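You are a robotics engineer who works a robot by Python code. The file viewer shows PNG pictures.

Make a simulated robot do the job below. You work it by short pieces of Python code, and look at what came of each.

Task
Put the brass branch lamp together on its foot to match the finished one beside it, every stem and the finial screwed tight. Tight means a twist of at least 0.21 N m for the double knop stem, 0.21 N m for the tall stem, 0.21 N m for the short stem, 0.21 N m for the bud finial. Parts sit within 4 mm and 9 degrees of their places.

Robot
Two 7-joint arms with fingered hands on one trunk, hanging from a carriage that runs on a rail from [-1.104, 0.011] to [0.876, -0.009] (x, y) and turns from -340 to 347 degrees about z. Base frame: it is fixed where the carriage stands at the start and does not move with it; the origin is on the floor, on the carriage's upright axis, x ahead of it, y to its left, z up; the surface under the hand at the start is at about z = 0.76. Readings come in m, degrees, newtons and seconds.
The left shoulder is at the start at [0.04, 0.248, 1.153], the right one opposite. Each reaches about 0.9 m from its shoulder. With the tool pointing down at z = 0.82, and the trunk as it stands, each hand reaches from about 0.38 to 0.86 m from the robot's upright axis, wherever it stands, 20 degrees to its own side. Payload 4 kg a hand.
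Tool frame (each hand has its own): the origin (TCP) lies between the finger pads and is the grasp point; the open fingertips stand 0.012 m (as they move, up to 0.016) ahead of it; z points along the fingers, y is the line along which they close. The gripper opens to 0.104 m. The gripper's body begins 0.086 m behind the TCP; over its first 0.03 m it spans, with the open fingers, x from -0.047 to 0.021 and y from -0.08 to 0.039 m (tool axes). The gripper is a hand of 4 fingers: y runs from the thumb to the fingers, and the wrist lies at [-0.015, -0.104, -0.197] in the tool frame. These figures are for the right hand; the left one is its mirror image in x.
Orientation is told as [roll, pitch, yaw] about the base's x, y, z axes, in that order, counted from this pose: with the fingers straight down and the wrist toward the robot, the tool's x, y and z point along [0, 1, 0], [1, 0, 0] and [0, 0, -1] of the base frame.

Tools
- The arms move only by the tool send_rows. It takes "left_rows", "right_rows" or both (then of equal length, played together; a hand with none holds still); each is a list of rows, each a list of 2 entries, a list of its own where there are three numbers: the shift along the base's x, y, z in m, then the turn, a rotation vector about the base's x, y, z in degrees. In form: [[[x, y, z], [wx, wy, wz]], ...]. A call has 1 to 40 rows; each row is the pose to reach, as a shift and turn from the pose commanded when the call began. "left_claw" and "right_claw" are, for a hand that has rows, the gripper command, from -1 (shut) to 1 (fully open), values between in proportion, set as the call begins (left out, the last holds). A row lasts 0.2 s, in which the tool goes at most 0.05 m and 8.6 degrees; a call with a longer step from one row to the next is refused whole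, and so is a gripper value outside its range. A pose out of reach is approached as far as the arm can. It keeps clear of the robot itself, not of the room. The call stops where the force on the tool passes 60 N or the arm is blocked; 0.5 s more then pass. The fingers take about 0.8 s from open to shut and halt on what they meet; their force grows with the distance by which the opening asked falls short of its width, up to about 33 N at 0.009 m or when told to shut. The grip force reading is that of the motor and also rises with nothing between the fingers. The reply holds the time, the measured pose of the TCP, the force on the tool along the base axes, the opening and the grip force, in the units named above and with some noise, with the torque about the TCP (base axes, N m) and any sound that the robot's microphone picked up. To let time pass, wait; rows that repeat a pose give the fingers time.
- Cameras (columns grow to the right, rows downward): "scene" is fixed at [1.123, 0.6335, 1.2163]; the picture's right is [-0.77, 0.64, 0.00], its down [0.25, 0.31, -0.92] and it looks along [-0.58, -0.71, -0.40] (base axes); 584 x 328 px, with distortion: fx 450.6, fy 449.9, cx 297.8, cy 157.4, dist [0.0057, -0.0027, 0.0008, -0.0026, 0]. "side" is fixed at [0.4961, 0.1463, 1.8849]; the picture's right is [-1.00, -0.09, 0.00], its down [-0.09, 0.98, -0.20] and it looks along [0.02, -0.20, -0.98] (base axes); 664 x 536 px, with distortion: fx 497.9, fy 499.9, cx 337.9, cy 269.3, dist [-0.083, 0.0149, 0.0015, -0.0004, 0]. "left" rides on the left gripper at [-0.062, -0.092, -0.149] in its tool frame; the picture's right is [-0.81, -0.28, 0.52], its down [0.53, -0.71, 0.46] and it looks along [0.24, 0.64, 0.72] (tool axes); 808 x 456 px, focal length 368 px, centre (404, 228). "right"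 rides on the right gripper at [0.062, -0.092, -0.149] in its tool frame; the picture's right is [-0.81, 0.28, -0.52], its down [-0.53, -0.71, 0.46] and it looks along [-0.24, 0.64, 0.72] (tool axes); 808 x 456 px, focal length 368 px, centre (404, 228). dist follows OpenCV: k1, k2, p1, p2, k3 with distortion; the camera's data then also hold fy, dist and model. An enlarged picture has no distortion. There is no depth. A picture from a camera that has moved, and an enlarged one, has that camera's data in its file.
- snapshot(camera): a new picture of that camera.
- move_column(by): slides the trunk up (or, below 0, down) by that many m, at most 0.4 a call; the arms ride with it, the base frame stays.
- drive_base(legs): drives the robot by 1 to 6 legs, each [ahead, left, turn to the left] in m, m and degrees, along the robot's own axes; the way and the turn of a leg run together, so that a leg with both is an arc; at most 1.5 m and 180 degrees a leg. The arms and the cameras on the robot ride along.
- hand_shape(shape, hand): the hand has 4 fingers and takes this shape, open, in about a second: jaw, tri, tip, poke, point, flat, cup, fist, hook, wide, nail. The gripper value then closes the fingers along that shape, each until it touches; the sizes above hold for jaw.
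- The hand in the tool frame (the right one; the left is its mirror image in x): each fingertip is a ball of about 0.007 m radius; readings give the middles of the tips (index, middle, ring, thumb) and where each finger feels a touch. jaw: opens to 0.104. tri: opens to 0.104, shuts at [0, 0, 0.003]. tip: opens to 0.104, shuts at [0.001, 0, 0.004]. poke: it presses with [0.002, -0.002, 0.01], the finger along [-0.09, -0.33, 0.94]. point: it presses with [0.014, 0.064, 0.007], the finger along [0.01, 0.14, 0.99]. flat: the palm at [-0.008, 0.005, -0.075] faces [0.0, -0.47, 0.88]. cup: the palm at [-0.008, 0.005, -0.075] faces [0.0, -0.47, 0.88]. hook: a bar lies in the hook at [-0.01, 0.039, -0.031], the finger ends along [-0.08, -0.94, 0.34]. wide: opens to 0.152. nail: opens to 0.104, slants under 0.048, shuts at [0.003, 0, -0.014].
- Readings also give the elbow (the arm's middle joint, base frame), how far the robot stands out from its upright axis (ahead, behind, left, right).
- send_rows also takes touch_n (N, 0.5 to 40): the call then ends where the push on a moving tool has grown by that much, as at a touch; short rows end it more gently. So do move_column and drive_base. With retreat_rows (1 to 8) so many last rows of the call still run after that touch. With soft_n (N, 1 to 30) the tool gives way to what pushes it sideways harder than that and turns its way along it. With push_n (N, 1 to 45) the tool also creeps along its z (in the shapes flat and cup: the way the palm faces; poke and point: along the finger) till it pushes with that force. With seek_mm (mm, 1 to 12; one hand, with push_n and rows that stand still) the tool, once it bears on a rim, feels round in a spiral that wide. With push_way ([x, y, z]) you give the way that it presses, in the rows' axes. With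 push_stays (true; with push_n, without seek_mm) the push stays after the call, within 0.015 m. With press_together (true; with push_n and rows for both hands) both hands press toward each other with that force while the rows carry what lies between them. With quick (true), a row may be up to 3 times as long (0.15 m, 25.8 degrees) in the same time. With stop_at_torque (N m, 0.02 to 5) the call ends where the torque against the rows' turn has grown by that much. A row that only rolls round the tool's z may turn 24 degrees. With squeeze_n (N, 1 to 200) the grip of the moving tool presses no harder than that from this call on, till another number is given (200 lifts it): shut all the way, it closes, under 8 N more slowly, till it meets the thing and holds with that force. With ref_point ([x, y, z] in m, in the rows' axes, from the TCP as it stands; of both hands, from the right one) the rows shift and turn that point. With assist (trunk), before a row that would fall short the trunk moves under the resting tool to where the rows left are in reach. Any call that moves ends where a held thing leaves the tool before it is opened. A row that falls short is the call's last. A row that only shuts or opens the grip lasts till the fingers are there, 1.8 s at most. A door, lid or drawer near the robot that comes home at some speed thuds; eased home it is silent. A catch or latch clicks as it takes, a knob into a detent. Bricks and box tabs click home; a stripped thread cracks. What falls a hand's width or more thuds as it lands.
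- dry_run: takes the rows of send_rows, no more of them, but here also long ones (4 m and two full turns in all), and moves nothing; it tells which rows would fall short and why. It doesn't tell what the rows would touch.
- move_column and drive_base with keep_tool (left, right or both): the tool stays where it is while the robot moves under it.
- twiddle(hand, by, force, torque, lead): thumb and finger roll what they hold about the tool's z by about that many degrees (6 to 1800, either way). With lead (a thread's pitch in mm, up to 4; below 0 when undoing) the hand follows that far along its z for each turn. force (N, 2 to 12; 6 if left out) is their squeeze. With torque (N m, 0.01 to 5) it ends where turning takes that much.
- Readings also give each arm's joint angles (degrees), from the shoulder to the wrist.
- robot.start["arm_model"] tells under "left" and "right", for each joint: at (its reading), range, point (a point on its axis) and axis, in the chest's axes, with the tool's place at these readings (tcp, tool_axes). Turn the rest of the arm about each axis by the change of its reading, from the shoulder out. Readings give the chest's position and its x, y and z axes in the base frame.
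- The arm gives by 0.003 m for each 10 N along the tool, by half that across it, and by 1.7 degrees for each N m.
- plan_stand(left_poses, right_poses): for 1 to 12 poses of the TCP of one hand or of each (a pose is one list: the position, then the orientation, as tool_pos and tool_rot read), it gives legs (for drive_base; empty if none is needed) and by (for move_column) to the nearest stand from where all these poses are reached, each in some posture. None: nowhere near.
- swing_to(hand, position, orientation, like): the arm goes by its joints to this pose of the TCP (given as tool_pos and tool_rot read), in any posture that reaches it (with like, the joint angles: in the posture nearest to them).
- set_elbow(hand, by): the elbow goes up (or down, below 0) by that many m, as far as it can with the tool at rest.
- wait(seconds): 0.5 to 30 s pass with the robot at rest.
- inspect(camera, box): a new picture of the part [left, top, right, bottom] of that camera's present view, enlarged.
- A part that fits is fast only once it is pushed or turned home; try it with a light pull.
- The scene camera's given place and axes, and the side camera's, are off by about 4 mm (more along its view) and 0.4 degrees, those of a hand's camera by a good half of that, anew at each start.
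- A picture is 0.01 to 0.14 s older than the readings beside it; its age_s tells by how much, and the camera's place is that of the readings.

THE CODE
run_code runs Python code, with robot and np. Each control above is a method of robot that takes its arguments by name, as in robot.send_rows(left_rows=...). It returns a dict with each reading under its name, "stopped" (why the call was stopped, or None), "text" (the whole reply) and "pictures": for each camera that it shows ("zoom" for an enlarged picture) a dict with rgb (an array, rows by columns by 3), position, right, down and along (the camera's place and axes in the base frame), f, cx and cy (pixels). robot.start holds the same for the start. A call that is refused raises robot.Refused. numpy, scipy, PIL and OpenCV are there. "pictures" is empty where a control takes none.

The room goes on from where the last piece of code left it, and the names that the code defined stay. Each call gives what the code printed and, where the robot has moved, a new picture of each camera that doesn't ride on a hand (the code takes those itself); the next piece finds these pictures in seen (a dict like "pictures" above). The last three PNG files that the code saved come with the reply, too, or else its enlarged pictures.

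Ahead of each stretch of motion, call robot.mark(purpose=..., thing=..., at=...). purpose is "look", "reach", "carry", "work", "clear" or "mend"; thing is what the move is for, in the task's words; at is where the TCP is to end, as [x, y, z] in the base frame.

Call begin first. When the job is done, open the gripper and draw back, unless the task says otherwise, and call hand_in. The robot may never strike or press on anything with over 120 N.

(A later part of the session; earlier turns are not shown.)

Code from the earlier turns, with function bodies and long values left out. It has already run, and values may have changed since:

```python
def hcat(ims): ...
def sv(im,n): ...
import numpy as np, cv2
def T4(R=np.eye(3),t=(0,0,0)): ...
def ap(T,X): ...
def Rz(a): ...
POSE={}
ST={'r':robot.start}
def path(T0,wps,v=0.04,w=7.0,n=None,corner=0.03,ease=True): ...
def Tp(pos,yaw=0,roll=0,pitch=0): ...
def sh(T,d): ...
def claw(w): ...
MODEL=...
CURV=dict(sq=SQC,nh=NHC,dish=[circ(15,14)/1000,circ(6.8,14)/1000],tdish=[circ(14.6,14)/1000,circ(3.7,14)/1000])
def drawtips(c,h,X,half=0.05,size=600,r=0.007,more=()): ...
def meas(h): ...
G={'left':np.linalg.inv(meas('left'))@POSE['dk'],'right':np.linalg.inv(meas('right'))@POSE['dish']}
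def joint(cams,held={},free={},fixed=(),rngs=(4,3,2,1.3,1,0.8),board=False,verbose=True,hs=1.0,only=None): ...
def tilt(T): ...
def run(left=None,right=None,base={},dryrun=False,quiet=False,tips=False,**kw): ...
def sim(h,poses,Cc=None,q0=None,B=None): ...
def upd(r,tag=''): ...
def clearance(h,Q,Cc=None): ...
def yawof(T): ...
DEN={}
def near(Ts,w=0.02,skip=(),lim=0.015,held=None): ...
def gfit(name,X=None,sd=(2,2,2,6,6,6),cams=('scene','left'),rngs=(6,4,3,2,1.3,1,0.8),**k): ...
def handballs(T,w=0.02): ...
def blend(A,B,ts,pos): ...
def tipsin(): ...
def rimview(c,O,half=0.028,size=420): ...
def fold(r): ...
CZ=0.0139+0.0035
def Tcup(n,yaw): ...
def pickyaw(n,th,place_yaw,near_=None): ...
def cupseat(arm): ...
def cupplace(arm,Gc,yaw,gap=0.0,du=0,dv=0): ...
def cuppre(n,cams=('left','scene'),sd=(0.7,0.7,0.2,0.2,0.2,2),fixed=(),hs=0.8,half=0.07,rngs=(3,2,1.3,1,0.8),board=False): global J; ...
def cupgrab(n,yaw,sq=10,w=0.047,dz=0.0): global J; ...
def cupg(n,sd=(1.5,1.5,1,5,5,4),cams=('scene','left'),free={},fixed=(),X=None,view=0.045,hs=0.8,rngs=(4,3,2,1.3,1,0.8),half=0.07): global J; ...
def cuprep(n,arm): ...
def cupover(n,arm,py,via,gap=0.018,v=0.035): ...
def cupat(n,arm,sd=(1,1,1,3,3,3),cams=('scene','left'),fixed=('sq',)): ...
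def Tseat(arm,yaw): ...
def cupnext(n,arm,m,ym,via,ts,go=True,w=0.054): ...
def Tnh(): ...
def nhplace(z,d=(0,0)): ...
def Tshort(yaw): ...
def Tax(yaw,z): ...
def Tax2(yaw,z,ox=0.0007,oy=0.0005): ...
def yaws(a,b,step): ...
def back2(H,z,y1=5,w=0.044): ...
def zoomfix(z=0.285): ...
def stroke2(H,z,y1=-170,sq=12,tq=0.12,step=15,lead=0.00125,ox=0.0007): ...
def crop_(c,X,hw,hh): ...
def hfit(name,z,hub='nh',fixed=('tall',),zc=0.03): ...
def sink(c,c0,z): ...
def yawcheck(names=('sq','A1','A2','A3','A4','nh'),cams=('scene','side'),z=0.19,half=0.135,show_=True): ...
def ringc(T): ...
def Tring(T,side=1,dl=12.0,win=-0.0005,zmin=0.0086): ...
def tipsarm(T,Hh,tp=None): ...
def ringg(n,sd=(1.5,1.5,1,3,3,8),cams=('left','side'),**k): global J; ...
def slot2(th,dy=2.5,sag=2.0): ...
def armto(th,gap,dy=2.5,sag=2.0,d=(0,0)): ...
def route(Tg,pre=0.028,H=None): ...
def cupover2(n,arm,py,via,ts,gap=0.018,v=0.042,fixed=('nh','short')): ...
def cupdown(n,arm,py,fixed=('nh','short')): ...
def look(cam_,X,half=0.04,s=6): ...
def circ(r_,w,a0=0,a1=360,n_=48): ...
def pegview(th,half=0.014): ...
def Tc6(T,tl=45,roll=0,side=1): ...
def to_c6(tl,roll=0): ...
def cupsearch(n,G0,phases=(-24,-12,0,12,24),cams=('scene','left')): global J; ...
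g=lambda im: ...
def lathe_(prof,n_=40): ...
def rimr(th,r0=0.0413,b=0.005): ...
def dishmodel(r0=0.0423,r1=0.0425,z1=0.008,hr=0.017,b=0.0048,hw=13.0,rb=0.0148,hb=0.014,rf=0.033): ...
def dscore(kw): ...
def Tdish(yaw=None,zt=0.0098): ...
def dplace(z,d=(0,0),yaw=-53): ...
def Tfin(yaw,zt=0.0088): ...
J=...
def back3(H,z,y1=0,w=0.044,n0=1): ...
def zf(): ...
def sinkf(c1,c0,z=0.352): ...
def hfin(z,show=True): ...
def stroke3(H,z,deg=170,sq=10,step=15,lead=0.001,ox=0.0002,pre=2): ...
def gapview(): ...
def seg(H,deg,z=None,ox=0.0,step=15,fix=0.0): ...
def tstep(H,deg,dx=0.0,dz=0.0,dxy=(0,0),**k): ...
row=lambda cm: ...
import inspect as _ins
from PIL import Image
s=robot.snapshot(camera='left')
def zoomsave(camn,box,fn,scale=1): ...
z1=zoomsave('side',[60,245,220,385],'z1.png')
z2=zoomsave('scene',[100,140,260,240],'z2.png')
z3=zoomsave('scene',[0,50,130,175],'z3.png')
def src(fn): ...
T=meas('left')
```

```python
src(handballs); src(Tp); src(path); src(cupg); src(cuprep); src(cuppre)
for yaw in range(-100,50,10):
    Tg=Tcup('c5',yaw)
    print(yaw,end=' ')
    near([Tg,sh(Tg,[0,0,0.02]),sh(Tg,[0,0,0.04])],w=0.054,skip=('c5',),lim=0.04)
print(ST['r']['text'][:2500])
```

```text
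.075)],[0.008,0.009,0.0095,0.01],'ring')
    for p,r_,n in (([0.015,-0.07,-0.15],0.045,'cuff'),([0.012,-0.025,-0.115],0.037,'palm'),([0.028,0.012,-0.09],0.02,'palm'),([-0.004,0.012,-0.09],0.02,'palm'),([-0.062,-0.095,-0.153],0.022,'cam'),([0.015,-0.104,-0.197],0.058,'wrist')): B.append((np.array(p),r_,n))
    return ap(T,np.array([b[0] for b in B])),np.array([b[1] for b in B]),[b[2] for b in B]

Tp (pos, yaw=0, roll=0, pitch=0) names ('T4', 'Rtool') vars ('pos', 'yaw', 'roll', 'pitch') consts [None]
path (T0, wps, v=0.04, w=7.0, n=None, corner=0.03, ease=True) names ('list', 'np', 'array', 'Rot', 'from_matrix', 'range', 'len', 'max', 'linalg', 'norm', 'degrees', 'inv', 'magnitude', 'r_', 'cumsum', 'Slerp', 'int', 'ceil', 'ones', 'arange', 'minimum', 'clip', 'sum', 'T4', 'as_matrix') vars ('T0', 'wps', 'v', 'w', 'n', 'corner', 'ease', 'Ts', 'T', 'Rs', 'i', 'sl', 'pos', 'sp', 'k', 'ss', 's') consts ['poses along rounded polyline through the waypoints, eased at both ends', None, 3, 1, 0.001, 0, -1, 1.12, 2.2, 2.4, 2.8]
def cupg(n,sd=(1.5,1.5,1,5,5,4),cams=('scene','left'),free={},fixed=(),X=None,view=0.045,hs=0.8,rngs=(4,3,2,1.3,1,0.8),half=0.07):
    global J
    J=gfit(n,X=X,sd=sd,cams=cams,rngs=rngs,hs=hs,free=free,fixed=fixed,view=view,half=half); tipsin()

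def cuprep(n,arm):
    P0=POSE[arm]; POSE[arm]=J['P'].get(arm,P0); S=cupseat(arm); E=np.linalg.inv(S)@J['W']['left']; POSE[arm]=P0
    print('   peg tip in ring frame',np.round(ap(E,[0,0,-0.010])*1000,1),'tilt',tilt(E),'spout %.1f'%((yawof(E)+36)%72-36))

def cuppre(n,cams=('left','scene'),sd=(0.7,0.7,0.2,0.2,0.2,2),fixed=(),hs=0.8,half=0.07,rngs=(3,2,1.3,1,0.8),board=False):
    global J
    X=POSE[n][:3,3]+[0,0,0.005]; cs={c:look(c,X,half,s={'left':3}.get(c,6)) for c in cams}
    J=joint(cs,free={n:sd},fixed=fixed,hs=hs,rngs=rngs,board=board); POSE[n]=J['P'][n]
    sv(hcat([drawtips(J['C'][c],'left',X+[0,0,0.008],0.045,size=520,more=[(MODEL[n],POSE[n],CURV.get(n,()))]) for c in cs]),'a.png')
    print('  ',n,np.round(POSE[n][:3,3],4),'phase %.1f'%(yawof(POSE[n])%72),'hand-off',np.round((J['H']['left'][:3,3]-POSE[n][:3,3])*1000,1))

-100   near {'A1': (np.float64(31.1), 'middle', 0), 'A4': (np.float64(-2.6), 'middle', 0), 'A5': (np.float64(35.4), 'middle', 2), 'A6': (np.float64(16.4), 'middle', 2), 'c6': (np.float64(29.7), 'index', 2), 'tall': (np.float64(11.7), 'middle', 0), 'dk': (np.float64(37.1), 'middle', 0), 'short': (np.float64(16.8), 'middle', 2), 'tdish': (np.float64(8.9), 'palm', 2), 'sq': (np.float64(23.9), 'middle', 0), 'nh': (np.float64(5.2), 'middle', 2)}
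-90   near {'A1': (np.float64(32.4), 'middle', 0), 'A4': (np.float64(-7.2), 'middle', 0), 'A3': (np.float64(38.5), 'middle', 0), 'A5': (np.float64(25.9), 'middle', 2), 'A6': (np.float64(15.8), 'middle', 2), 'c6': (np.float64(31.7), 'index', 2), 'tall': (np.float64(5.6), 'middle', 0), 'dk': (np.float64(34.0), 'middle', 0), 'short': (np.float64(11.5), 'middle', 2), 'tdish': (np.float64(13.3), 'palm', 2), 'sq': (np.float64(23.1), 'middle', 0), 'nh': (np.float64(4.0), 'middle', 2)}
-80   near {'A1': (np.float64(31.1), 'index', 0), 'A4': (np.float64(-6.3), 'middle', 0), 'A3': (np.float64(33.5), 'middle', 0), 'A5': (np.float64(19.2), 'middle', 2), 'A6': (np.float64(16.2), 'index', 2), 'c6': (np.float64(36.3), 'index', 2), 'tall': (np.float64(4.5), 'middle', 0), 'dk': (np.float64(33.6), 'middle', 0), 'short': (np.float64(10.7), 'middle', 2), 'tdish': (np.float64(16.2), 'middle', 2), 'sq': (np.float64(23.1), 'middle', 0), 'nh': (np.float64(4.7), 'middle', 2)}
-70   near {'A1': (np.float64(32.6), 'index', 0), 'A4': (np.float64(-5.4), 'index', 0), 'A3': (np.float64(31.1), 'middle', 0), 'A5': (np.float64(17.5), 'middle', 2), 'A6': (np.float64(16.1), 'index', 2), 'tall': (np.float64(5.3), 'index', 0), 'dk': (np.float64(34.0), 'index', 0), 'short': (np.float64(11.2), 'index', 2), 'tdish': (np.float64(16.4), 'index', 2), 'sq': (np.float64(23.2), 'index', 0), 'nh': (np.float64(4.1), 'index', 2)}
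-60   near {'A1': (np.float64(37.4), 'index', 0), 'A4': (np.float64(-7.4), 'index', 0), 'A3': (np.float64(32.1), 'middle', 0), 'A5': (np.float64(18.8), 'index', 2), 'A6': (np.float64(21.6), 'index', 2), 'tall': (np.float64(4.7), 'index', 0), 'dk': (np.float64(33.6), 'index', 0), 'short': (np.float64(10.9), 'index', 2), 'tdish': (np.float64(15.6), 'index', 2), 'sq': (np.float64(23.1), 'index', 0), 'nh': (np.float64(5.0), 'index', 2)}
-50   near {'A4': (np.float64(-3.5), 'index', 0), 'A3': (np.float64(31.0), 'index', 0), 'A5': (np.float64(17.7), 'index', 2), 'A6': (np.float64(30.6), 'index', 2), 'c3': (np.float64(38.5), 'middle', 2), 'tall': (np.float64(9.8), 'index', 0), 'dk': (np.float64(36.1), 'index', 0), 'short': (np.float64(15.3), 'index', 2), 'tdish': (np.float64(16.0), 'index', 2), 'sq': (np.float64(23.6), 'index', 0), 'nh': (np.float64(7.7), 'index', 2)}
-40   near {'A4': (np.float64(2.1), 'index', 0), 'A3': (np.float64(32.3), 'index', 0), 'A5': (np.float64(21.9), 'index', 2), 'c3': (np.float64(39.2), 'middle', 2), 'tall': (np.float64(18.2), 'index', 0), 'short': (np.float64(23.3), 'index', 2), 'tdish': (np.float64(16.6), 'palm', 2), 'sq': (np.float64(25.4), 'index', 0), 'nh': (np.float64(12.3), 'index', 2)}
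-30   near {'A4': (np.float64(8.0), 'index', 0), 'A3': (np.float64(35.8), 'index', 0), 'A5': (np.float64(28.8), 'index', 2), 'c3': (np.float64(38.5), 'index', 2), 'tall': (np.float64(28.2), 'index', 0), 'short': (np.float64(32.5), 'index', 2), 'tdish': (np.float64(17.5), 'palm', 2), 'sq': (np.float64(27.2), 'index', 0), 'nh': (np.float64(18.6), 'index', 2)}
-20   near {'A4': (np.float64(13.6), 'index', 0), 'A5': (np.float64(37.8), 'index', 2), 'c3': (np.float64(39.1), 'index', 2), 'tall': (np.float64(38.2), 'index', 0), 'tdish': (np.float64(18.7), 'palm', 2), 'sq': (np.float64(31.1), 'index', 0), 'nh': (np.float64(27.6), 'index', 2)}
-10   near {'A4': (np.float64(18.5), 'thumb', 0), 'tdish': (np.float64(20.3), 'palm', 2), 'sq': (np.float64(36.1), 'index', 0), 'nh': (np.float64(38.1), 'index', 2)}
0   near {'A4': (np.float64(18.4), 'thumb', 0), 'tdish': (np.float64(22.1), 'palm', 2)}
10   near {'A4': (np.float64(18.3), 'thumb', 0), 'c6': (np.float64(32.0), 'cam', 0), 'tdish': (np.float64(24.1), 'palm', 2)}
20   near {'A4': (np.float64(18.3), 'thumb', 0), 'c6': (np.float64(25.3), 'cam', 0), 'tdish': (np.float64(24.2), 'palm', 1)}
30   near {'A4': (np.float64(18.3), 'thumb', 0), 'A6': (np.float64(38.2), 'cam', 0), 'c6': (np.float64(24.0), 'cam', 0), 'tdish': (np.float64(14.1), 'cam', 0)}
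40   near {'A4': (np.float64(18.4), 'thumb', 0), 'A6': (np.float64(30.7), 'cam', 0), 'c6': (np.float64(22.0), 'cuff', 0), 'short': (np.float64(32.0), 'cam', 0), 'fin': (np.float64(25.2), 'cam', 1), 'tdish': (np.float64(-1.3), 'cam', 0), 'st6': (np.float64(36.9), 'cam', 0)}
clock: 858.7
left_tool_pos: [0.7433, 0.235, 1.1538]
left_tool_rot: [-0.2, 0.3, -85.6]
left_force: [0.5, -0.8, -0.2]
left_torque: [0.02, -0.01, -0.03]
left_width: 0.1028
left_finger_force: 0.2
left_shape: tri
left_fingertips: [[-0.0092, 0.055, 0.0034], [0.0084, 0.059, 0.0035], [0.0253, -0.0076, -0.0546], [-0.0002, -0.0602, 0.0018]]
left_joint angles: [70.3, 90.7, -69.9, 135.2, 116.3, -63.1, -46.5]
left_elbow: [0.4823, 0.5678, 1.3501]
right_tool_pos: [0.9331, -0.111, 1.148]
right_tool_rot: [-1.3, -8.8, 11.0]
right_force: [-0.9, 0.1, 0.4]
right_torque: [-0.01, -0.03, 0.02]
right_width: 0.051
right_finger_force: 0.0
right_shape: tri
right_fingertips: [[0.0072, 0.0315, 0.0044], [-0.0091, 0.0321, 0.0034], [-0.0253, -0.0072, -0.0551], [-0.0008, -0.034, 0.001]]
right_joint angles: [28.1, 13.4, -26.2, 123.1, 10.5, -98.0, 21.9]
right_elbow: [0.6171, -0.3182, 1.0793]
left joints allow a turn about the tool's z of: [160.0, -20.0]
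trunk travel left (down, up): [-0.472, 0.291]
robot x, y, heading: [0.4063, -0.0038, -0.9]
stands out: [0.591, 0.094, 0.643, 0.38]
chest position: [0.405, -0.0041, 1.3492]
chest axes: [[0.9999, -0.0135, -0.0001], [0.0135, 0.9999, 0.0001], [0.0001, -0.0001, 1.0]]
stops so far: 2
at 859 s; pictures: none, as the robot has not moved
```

```python
import linecache
keys=[k for k in linecache.cache.keys() if not k.startswith('/')]
print(len(keys), keys[:3], keys[-3:])
hits=[k for k in keys if 'cupgrab(' in ''.join(linecache.cache[k][2])]
print(hits)
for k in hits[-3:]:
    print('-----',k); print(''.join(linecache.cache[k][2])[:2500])
M=MODEL['c5']; print(type(M)); 
cl=DEN['c5']; r_=np.hypot(cl[:,0],cl[:,1]); a_=np.degrees(np.arctan2(cl[:,1],cl[:,0]))%72
for z in np.arange(-0.01,0.025,0.002):
    m=abs(cl[:,2]-z)<0.001
    if m.any(): print(round(z,3), np.round(r_[m].min()*1000,1), np.round(r_[m].max()*1000,1), 'at spout',np.round(r_[m&((a_<8)|(a_>64))].max()*1000,1) if (m&((a_<8)|(a_>64))).any() else None,'flat',np.round(r_[m&(abs(a_-36)<10)].max()*1000,1) if (m&(abs(a_-36)<10)).any() else None)
```

```text
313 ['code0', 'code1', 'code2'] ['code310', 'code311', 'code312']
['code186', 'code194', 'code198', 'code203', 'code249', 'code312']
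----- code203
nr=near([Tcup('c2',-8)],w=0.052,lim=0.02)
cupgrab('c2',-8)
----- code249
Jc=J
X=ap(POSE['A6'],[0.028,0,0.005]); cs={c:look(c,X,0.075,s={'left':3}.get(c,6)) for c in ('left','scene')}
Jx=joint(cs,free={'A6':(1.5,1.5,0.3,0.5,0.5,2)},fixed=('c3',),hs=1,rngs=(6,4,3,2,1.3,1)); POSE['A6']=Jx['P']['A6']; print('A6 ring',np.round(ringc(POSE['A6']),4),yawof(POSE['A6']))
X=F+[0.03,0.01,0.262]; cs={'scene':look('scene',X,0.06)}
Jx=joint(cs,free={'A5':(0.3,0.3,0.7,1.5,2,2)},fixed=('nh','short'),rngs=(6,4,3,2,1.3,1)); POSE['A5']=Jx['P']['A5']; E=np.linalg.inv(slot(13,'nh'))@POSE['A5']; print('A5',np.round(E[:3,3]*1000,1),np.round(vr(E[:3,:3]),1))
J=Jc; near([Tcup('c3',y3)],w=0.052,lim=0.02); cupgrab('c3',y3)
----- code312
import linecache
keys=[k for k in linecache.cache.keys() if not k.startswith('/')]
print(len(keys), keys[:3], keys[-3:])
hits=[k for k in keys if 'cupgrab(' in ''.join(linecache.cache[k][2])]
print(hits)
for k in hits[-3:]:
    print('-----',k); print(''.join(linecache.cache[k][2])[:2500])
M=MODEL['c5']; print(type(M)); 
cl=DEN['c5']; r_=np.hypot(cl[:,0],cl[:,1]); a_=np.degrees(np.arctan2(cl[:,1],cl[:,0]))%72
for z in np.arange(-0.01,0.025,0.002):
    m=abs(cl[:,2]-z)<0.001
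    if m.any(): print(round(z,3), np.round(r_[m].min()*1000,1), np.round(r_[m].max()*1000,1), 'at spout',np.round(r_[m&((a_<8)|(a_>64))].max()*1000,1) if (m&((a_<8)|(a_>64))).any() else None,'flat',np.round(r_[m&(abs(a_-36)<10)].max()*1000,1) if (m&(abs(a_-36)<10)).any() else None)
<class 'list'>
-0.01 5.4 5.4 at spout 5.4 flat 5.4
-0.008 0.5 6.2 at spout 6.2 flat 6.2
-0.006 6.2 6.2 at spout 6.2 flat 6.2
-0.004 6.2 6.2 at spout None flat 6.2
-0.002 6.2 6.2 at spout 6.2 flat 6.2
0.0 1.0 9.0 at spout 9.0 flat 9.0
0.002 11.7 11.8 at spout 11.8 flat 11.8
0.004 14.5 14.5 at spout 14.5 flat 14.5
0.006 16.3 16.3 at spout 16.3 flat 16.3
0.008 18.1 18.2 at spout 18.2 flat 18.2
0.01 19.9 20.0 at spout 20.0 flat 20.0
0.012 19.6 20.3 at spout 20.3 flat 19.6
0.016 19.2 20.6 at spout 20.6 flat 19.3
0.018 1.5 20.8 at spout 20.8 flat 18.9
at 859 s; pictures: none, as the robot has not moved
```

```python
Hc5=meas('left')
YG=5.0
Tpre5=sh(Tcup('c5',YG),[0,0,0.026])
wp5=blend(Hc5,Tpre5,[0.5,0.9],[[0.795,0.235,1.06],[0.848,0.192,0.992]])+[sh(Tpre5,[-0.002,0.005,0.012]),Tpre5]
p5=path(Hc5,wp5,v=0.035,w=7,corner=0.03); print(len(p5))
near(p5[:6],w=0.104,lim=0.05); near(p5[4:],w=0.054,lim=0.04)
Q5=sim('left',p5+[Tcup('c5',YG),Tcup('c5',YG-12)])
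run(left=p5+[Tcup('c5',YG),Tcup('c5',YG-6),Tcup('c5',YG-12)],base={'left':Hc5},dryrun=True)
print(np.round(Q5[::3]))
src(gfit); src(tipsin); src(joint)
```

```text
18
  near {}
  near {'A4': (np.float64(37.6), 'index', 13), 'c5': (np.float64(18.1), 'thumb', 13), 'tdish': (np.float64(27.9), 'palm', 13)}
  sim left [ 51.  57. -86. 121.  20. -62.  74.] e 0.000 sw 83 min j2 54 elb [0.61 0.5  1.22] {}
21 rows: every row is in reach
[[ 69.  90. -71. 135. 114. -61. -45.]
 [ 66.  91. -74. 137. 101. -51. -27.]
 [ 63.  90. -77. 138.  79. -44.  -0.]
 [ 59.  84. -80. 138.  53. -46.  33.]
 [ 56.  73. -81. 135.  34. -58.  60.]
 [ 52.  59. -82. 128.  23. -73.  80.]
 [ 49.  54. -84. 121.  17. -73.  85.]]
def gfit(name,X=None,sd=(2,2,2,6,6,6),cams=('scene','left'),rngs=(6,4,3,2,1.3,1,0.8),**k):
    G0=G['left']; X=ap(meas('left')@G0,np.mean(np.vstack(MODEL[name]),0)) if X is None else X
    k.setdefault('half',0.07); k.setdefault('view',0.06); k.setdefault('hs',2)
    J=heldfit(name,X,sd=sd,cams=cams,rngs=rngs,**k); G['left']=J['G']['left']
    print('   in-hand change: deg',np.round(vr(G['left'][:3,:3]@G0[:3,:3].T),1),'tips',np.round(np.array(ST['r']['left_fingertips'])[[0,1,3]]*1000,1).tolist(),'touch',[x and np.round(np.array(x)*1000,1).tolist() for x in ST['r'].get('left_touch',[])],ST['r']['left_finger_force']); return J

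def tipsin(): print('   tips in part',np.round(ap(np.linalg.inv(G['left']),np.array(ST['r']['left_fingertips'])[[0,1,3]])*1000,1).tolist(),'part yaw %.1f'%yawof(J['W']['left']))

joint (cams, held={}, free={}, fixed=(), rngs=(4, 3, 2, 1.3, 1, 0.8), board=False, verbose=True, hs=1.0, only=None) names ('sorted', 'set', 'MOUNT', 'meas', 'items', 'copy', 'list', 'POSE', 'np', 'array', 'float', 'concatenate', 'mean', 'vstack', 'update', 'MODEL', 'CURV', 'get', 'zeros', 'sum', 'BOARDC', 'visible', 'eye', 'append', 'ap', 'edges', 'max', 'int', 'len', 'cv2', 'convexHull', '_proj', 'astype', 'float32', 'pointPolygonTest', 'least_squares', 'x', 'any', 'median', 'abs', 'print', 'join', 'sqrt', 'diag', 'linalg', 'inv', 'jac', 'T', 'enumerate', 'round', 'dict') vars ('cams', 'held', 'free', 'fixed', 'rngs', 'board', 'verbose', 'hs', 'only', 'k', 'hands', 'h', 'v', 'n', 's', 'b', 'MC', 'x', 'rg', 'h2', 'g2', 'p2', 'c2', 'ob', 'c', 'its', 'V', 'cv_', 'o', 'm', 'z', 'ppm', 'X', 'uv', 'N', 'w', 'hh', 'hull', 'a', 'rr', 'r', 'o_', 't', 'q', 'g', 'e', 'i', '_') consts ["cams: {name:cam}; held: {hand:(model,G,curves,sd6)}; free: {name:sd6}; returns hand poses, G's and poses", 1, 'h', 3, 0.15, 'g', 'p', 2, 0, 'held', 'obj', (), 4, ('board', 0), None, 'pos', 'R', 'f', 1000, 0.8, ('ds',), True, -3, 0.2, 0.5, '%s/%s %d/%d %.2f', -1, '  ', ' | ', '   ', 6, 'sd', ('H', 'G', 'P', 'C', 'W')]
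at 859 s; pictures: scene, side
```

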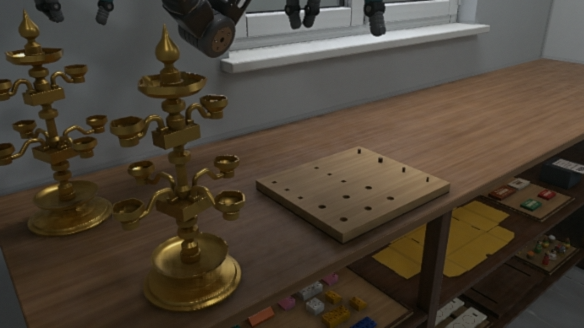

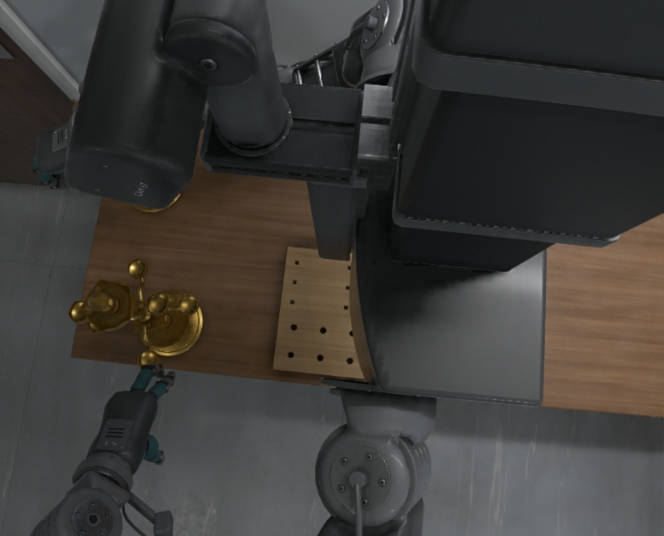

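```python
robot.mark(purpose='mend',thing='cup whose spout is out of line with its arm',at=Tcup('c5',YG)[:3,3].round(3).tolist())
r=run(left=p5,base={'left':Hc5},left_claw=claw(0.054))
P5old=POSE['c5'].copy()
cuppre('c5',sd=(0.7,0.7,0.4,1,1,5),fixed=('A4',),hs=1.5,rngs=(5,4,3,2,1.3,1,0.8))
print('spout vs arm %.1f'%((yawof(POSE['c5'])-yawof(POSE['A4'])+36)%72-36))
s=robot.snapshot(camera='left'); Image.fromarray(s['pictures']['left']['rgb']).save('lf.png')
```

```text
left rows 18 err mm [ 0.7  0.6 -2.9] deg [ 0.2 -0.1 -0.1]
t=862.7  {'left joints allow a turn': [240.0, -90.0], 'stands out': [0.591, 0.094, 0.563, 0.38], 'chest position': [0.4055, -0.0045, 1.3515], 'stops so far': 2}
  left tool_pos=[0.86,0.1658,0.9568] tool_rot=[0.2,-0.1,4.9] force=[0.1,0.2,0.3] torque=[-0.04,0.0,0.04] width=0.0538 finger_force=0.0 joint angles=[51.7,54.8,-84.1,124.1,19.8,-75.1,84.2] elbow=[0.6211,0.491,1.2245]
   left/c5 219/462 0.15 | left/A4 230/331 0.17 | scene/c5 330/405 0.21 | scene/A4 140/363 0.11
    h left [-0.1 -1.1  1.4  0.  -0.  -0. ] sd [0.2 0.2 0.5 0.1 0.1 0.1]
    p c5 [ 0.   0.   0.  -0.5  0.1  3.6] sd [0.1 0.2 0.1 0.3 0.3 0.8]
   c5 [0.8613 0.1657 0.912 ] phase 49.2 hand-off [ 0.5 -0.5 41.9]
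spout vs arm 14.5
at 863 s; pictures: scene, side, a.png, lf.png
```

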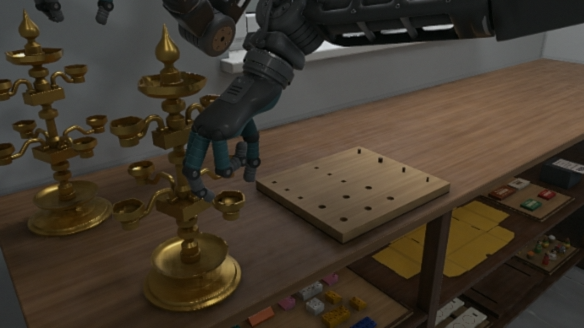

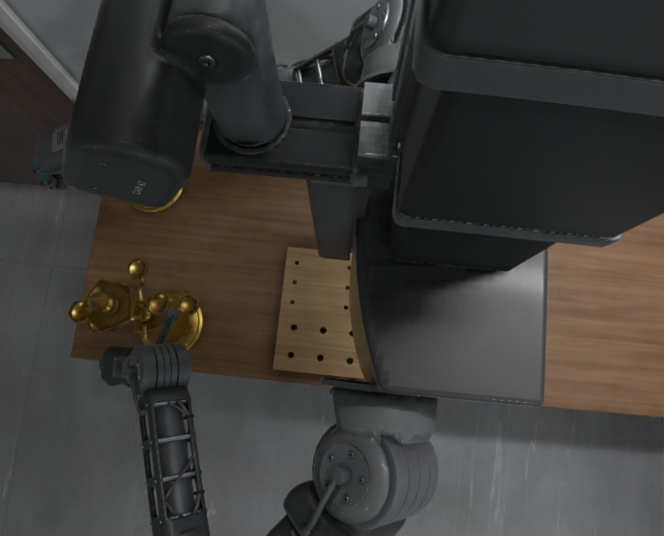

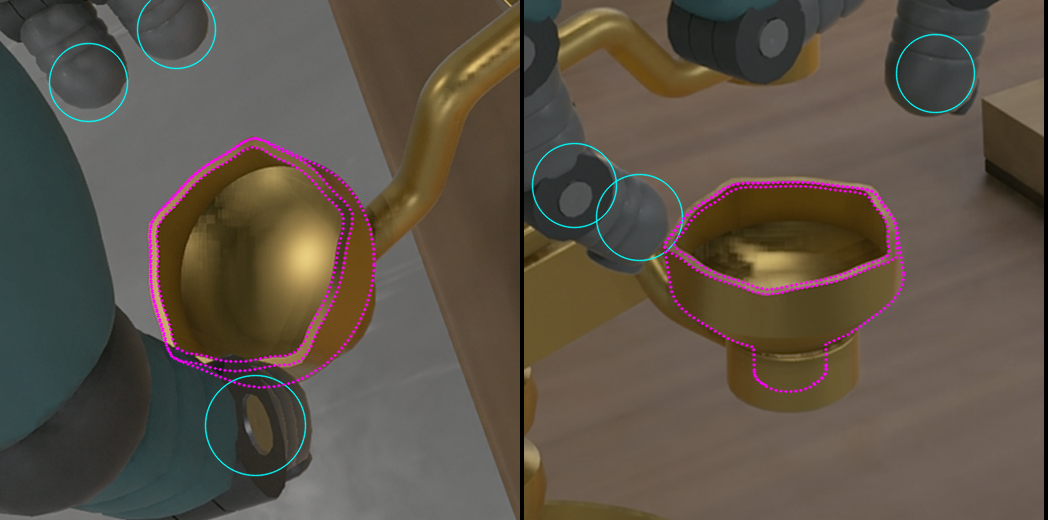

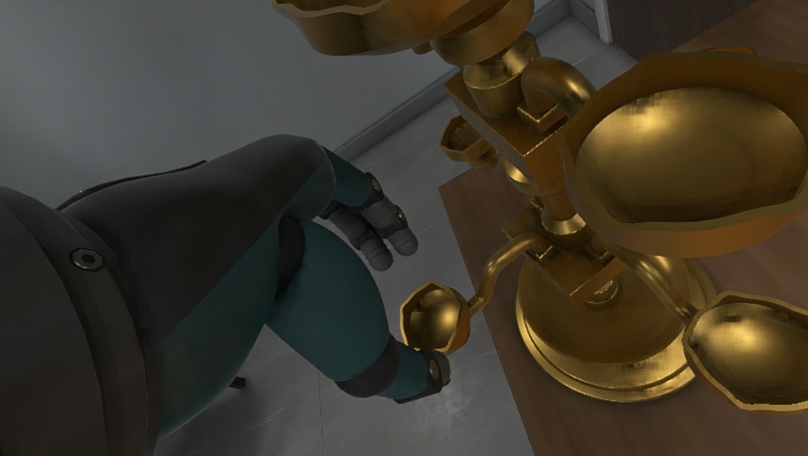

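```python
Tg=Tcup('c5',YG); Tg=sh(Tg,0.0008*Tg[:3,1]); H=J['H']['left']
near([Tg],w=0.054,lim=0.03)
robot.mark(purpose='mend',thing='cup whose spout is out of line with its arm',at=Tg[:3,3].round(3).tolist())
r=run(left=path(H,[sh(Tg,[0,0,0.016]),Tg],n=5,corner=0.004),base={'left':H},quiet=False,touch_n=3)
cuppre('c5',sd=(0.3,0.3,0.1,0.3,0.3,1),fixed=('A4',)); Hh=J['H']['left']; Tn=Tcup('c5',YG); Tn=sh(Tn,0.0008*Tn[:3,1]); print('  err',np.round((Hh-Tn)[:3,3]*1000,1),r['stopped'])
print('tips in cup',np.round(ap(np.linalg.inv(T4(Rz(YG),POSE['c5'][:3,3]))@Hh,np.array(ST['r']['left_fingertips'])[[0,1,3]])*1000,1))
```

```text
near {'A4': (np.float64(17.8), 'thumb', 0), 'c5': (np.float64(4.9), 'thumb', 0)}
   left rows 5 err mm [-0.1 -0.9 -1.5] deg [-0.   0.2 -0.1]
t=864.2  {'left joints allow a turn': [60.0, -100.0], 'stands out': [0.591, 0.094, 0.56, 0.38], 'chest position': [0.4054, -0.0045, 1.3514], 'stops so far': 2}
  left tool_pos=[0.86,0.1644,0.9322] tool_rot=[0.0,0.2,4.9] force=[-0.2,0.5,0.3] torque=[0.0,0.04,0.01] width=0.0538 finger_force=0.1 joint angles=[49.4,54.0,-84.8,121.5,17.5,-72.5,85.1] elbow=[0.6182,0.4856,1.2144]
   left/c5 194/454 0.15 | left/A4 212/323 0.18 | scene/c5 261/406 0.22 | scene/A4 171/363 0.11
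    h left [-0.3  0.9  0.7  0.  -0.   0. ] sd [0.2 0.1 0.4 0.1 0.1 0.1]
    p c5 [ 0.  -0.2  0.  -0.1  0.1  0. ] sd [0.1 0.2 0.1 0.2 0.2 0.7]
   c5 [0.8614 0.1655 0.9121] phase 49.2 hand-off [ 0.4  0.2 16.5]
  err [-0.4  0.2 -0.9] None
tips in cup [[ 33.8  -9.4  12.4]
 [ 33.6   9.4  13.4]
 [-34.5   0.2  13.7]]
at 864 s; pictures: scene, side, a.png
```

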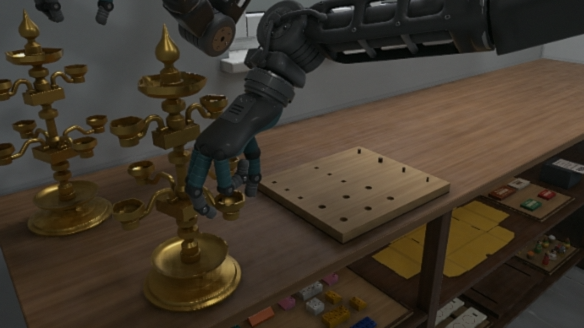

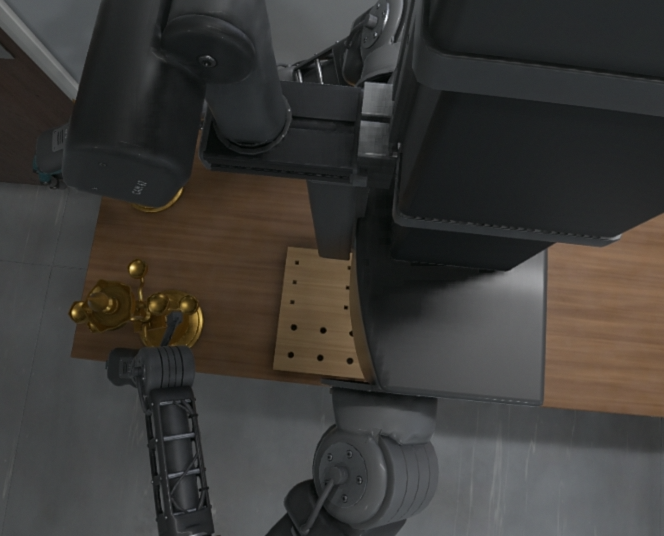

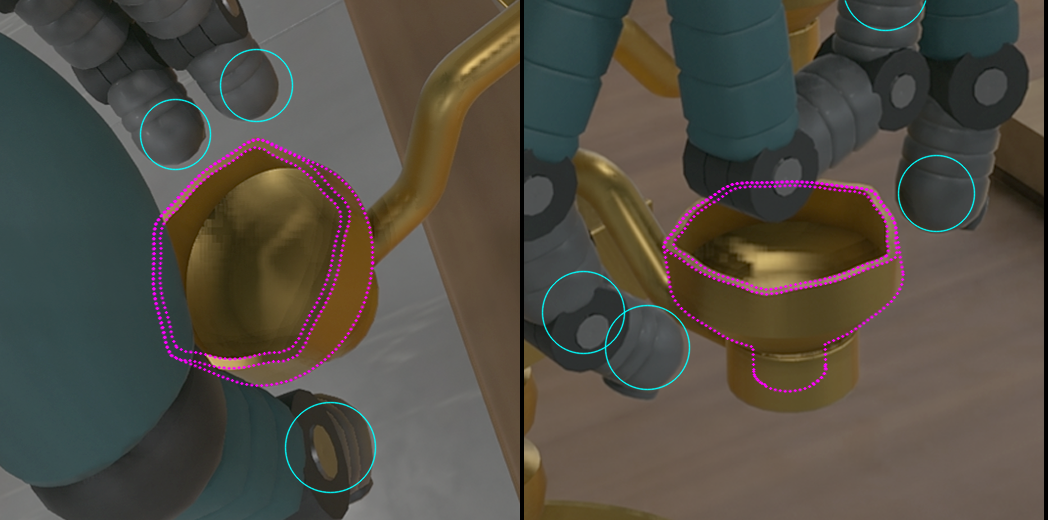

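```python
r=run(left=[Tn,Tn,Tn],base={'left':Hh},left_claw=-1,squeeze_n=8,quiet=False)
if r['left_finger_force']<6: r=upd(robot.wait(seconds=0.5))
G['left']=np.linalg.inv(Tn)@POSE['c5']
cupat('c5','A4')
print(r['left_force'],r['left_finger_force'],r['left_width'])
```

```text
left rows 3 err mm [-1.6 -1.  -1.2] deg [-0.3  0.2 -0.2]
t=865.3  {'left joints allow a turn': [60.0, -100.0], 'stands out': [0.591, 0.094, 0.561, 0.38], 'chest position': [0.4054, -0.0045, 1.3514], 'stops so far': 2}
  left tool_pos=[0.8585,0.1641,0.9326] tool_rot=[-0.3,0.2,4.8] force=[0.1,-0.8,-0.3] mean force=[0.04,-0.13,-0.01] torque=[0.0,0.03,0.0] width=0.0343 finger_force=0.0 joint angles=[49.5,54.0,-84.7,121.7,17.5,-72.7,85.0] elbow=[0.6182,0.4856,1.2144]
   scene/left 165/404 0.24 | scene/A4 89/362 0.10 | scene/sq 209/415 0.24 | left/left 155/452 0.17 | left/A4 187/323 0.14 | left/sq 171/396 0.20
    h left [ 2.2  2.  -0.1  0.1  0.   0.1] sd [0.3 0.1 0.4 0.1 0.1 0.1]
    g left [ 0.5 -0.1  0.9  0.9 -1.9  2.9] sd [0.2 0.3 0.4 0.4 0.6 1.1]
    p A4 [ 0.4  0.5  0.1  0.1 -0.3  0. ] sd [0.2 0.2 0.2 0.2 0.5 0.3]
   c5 rel F [-25.7  88.9 155.3] tilt [0.7 1. ]
   in-hand change: deg [ 1.7  1.3 -2.9] tips [[-9.5, 21.9, 3.5], [9.6, 22.2, 4.7], [0.1, -25.7, 4.0]] touch [[-6.3, 18.2, 5.2], [8.3, 16.0, 3.6], None, [0.3, -20.4, 3.3]] 5.6
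   tips in part [[-20.1, -14.9, 13.1], [-3.6, -24.5, 12.2], [11.4, 22.0, 12.3]] part yaw 124.0
   peg tip in ring frame [  1.2  -0.3 -11.1] tilt [-4.2 -1.1] spout 17.4
[-0.3, -0.1, 0.1] 5.6 0.0317
at 868 s; pictures: scene, side, a.png
```

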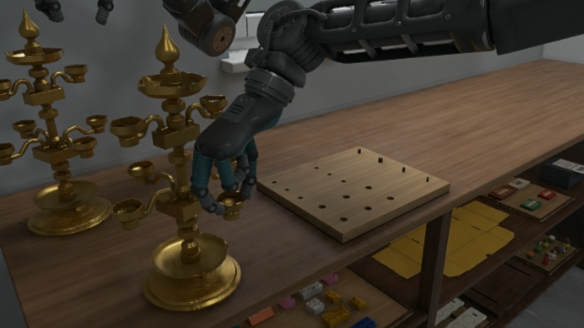

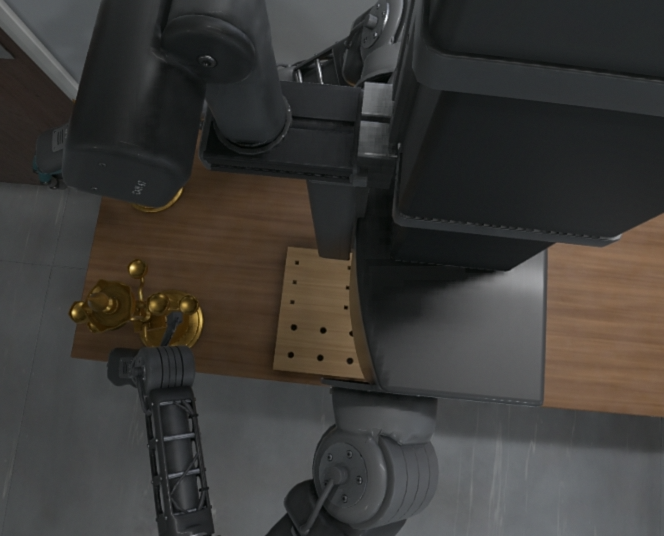

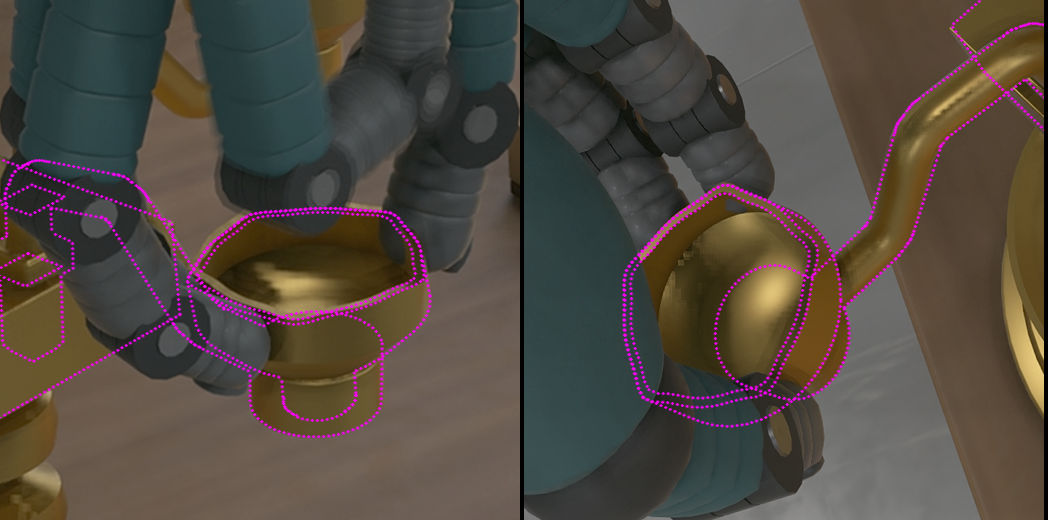

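```python
H=J['H']['left']; Wc=J['W']['left']; cc=ap(Wc,[0,0,-0.004])
def about(T,c,deg): return T4(Rz(deg),c-Rz(deg)@c)@T
p=[about(H,cc,-a) for a in (2.5,8,13.5,16)]
near(p,w=0.034,skip=('c5',),lim=0.03); near([p[-1],sh(p[-1],[0,0,0.03])],w=0.052,skip=('c5',),lim=0.03)
robot.mark(purpose='mend',thing='cup whose spout is out of line with its arm',at=p[-1][:3,3].round(3).tolist())
r=run(left=p,base={'left':H},touch_n=4)
cupat('c5','A4')
```

```text
near {'A4': (np.float64(9.1), 'thumb', 0)}
  near {'A4': (np.float64(16.2), 'thumb', 0), 'tdish': (np.float64(24.5), 'palm', 1)}
   left rows 4 err mm [-2.1 -2.1  0.7] deg [ 0.1 -0.5  0.4]
t=868.8  {'left joints allow a turn': [220.0, -110.0], 'stands out': [0.591, 0.094, 0.576, 0.38], 'chest position': [0.4054, -0.0046, 1.3514], 'stops so far': 2}
  left tool_pos=[0.8583,0.1636,0.9331] tool_rot=[0.0,-0.3,-10.7] force=[-0.1,-0.4,0.5] torque=[-0.02,0.04,-0.01] width=0.0294 finger_force=5.9 joint angles=[51.1,58.3,-86.2,121.9,20.5,-59.6,71.1] elbow=[0.6067,0.5034,1.2282]
   scene/left 237/406 0.35 | scene/A4 74/363 0.08 | scene/sq 174/415 0.19 | left/left 189/454 0.13 | left/A4 225/337 0.13 | left/sq 287/467 0.14
    h left [ 2.1  1.4 -0.4 -0.1 -0.1  0.1] sd [0.2 0.1 0.4 0.1 0.1 0.1]
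    g left [ 0.1  0.2  0.2 -0.4  0.7  0.3] sd [0.2 0.3 0.3 0.4 0.5 1. ]
    p A4 [ 0.4  0.2  0.   0.2 -0.   0.2] sd [0.2 0.1 0.2 0.2 0.6 0.3]
   c5 rel F [-25.6  88.2 155.8] tilt [-0.3  1.2]
   in-hand change: deg [-0.7 -0.4 -0.3] tips [[-9.2, 20.3, 4.2], [9.6, 22.2, 4.7], [0.1, -25.7, 4.0]] touch [[-6.5, 16.6, 4.4], [7.9, 16.8, 4.0], None, [0.7, -19.9, 3.2]] 5.9
   tips in part [[-19.3, -13.8, 11.9], [-3.9, -24.7, 11.8], [11.3, 21.7, 12.4]] part yaw 108.8
   peg tip in ring frame [  0.6  -0.7 -10.8] tilt [-3.6  0.1] spout 2.0
at 871 s; pictures: scene, side, a.png
```

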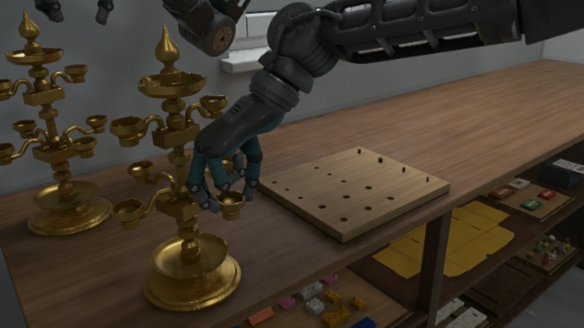

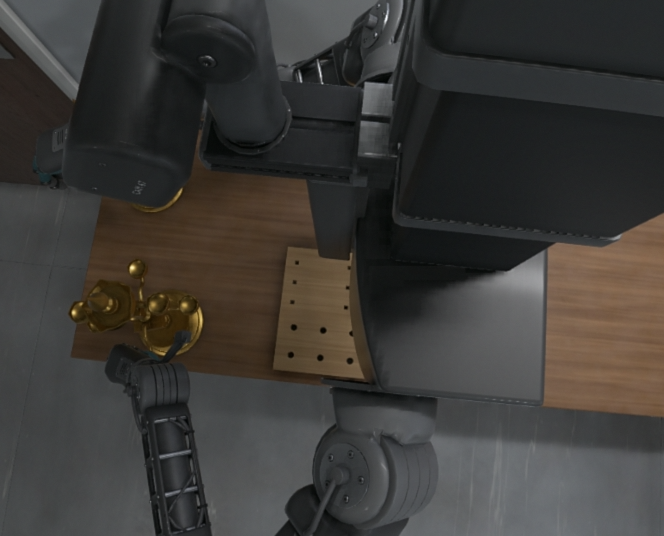

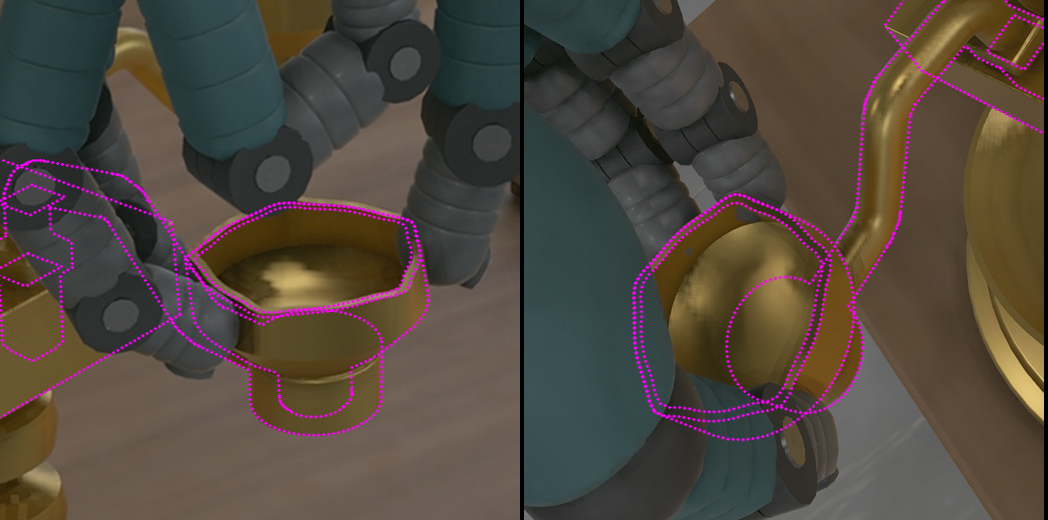

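```python
POSE['c5']=J['W']['left'].copy(); H=J['H']['left']
Tup=sh(H,[-0.003,0.008,0.035])
p=path(H,[sh(H,[0,0,0.02]),Tup],n=4,corner=0.006)
near([H]+p,w=0.054,lim=0.03)
robot.mark(purpose='clear',thing='cup in its ring',at=Tup[:3,3].round(3).tolist())
r=run(left=[H],base={'left':H},left_claw=claw(0.054),quiet=True); print(r['left_width'],r['left_finger_force'])
r=run(left=p,base={'left':H})
cuppre('c5',sd=(0.7,0.7,0.6,2,2,5),fixed=('A4',),hs=1.5,rngs=(5,4,3,2,1.3,1,0.8))
print('spout vs arm %.1f'%((yawof(POSE['c5'])-yawof(POSE['A4'])+36)%72-36), np.round((np.linalg.inv(cupseat('A4'))@POSE['c5'])[:3,3]*1000,1))
s=robot.snapshot(camera='left'); Image.fromarray(s['pictures']['left']['rgb']).save('lf.png')
```

```text
near {'A4': (np.float64(16.8), 'thumb', 0), 'c5': (np.float64(4.9), 'thumb', 0), 'tdish': (np.float64(28.8), 'palm', 3)}
0.0546 0.0
   left rows 4 err mm [ 0.3 -0.6  0.8] deg [-0.   0.1 -0.1]
t=873.5  {'left joints allow a turn': [230.0, -110.0], 'stands out': [0.591, 0.094, 0.587, 0.38], 'chest position': [0.4054, -0.0045, 1.352], 'stops so far': 2}
  left tool_pos=[0.8577,0.1724,0.9685] tool_rot=[-0.1,-0.3,-10.7] force=[-1.1,0.2,0.4] torque=[-0.01,0.0,0.0] width=0.0545 finger_force=0.1 joint angles=[54.8,61.7,-85.7,126.2,25.0,-61.3,69.6] elbow=[0.6021,0.5122,1.2489]
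   left/c5 271/466 0.14 | left/A4 251/338 0.12 | scene/c5 343/407 0.21 | scene/A4 227/363 0.14
    h left [-0.6  1.3  0.5  0.  -0.   0. ] sd [0.3 0.2 0.5 0.1 0.1 0.1]
    p c5 [-0.  -0.3 -0.1 -0.7 -1.3 -0.8] sd [0.2 0.2 0.1 0.3 0.4 0.7]
   c5 [0.8614 0.166  0.9119] phase 36.0 hand-off [-2.3  8.2 52.8]
spout vs arm 1.3 [-0.2 -0.8 -0.6]
at 874 s; pictures: scene, side, a.png, lf.png
```

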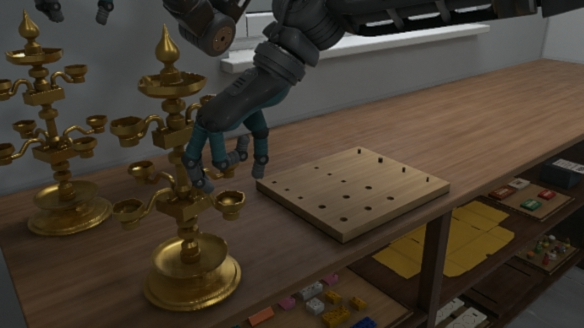

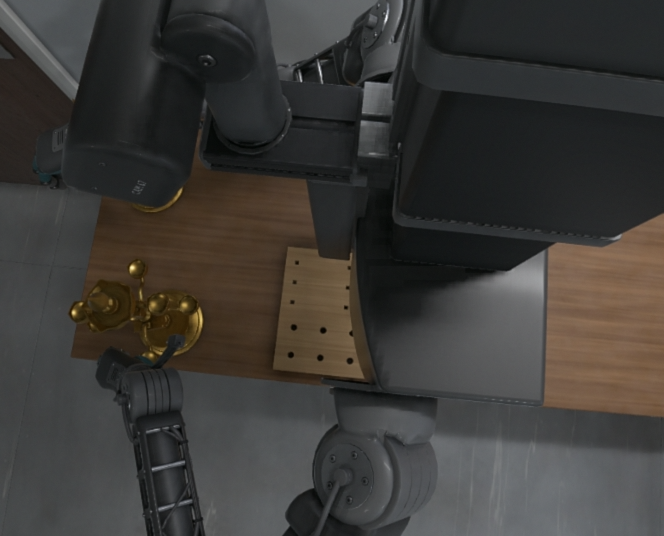

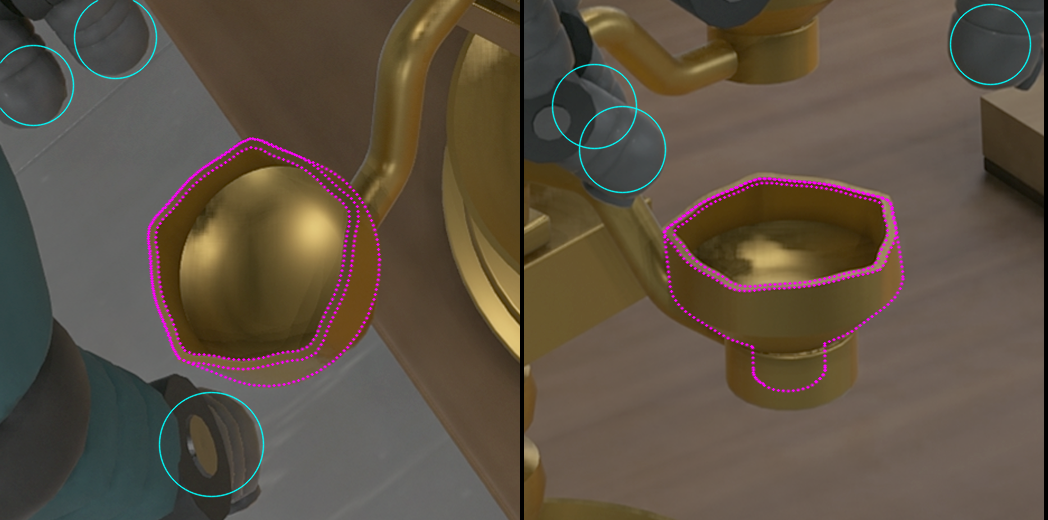

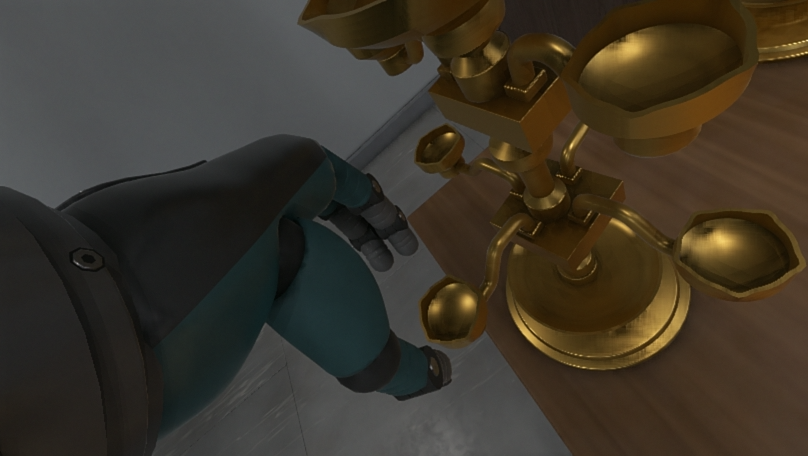

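```python
ims=[]
for n,arm,cams in (('c2','A1',('left','scene')),('c6','A6',('left','scene')),('c4','A3',('left','scene')),('c3','A5',('scene',)),('c1','A2',('scene',))):
    X=POSE[n][:3,3]+[0,0,0.005]
    try:
        cs={c:look(c,X,0.045,s={'left':3}.get(c,6)) for c in cams}
        Jx=joint(cs,free={n:(0.7,0.7,0.4,2,2,6)},hs=1.0,rngs=(6,5,4,3,2,1.3,1,0.8))
        P=Jx['P'][n]; E=np.linalg.inv(cupseat(arm))@P
        print(n,'spout vs arm %.1f'%((yawof(P)-yawof(POSE[arm])+36)%72-36),'vs square hub %.1f'%((yawof(P)-(16.4+90*round((yawof(POSE[arm])-16.4)/90))+36)%72-36),np.round(E[:3,3]*1000,1),'tilt',tilt(P))
        ims.append(hcat([drawtips(Jx['C'][c],'left',X+[0,0,0.005],0.032,size=300,more=[(MODEL[n],P,CURV.get(n,()))]) for c in cs]))
    except Exception as e: print(n,'ERR',repr(e))
sv(hcat(ims[:2]),'a.png'); sv(hcat(ims[2:]),'b.png')
```

```text
left/c2 444/558 0.19 | scene/c2 37/378 0.39
    h left [-0.6  0.3  0.6 -0.   0.  -0. ] sd [0.5 0.5 0.6 0.1 0.1 0.1]
    p c2 [-0.1  0.3 -0.2  2.   0.4  5. ] sd [0.4 0.5 0.3 0.5 0.6 0.7]
c2 spout vs arm 9.6 vs square hub 9.9 [-0.3 -0.1 -1.3] tilt [-2.3 -4.7]
   left/c6 320/511 0.28 | scene/c6 41/367 0.36
    h left [ 0.9 -0.7  4.1 -0.2  0.   0.1] sd [0.5 0.6 0.5 0.1 0.1 0.1]
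    p c6 [-0.3  0.  -0.4  5.9 11.3  2.8] sd [0.4 0.5 0.3 0.5 0.4 1.3]
c6 spout vs arm 5.5 vs square hub 0.1 [-0.4  0.5 -0.9] tilt [ 7.6 -7.4]
   left/c4 168/441 0.15 | scene/c4 343/418 0.15
    h left [-0.2  0.9 -0.7  0.1  0.   0. ] sd [0.7 0.5 0.7 0.1 0.1 0.1]
    p c4 [-0.2 -0.1 -0.  -0.1  0.4 -1. ] sd [0.2 0.4 0.2 0.3 0.4 1. ]
c4 spout vs arm -1.1 vs square hub -1.4 [-0.9  0.7 -0.5] tilt [ 2.8 -0.5]
   scene/c3 337/392 0.18
    p c3 [ 0.   0.2 -0.   0.1 -0.1  1.2] sd [0.2 0.6 0.2 0.3 0.4 1.8]
c3 spout vs arm 7.6 vs square hub 2.0 [-0.7  1.  -0.1] tilt [ 2.5 -0.8]
   scene/c1 330/393 0.18
    p c1 [-0.3  0.1  0.  -0.   0.7 -2.1] sd [0.2 0.5 0.2 0.3 0.5 1.9]
c1 spout vs arm -3.5 vs square hub -4.2 [-0.6 -0.4 -0.5] tilt [ 1.  -4.6]
at 874 s; pictures: a.png, b.png
```

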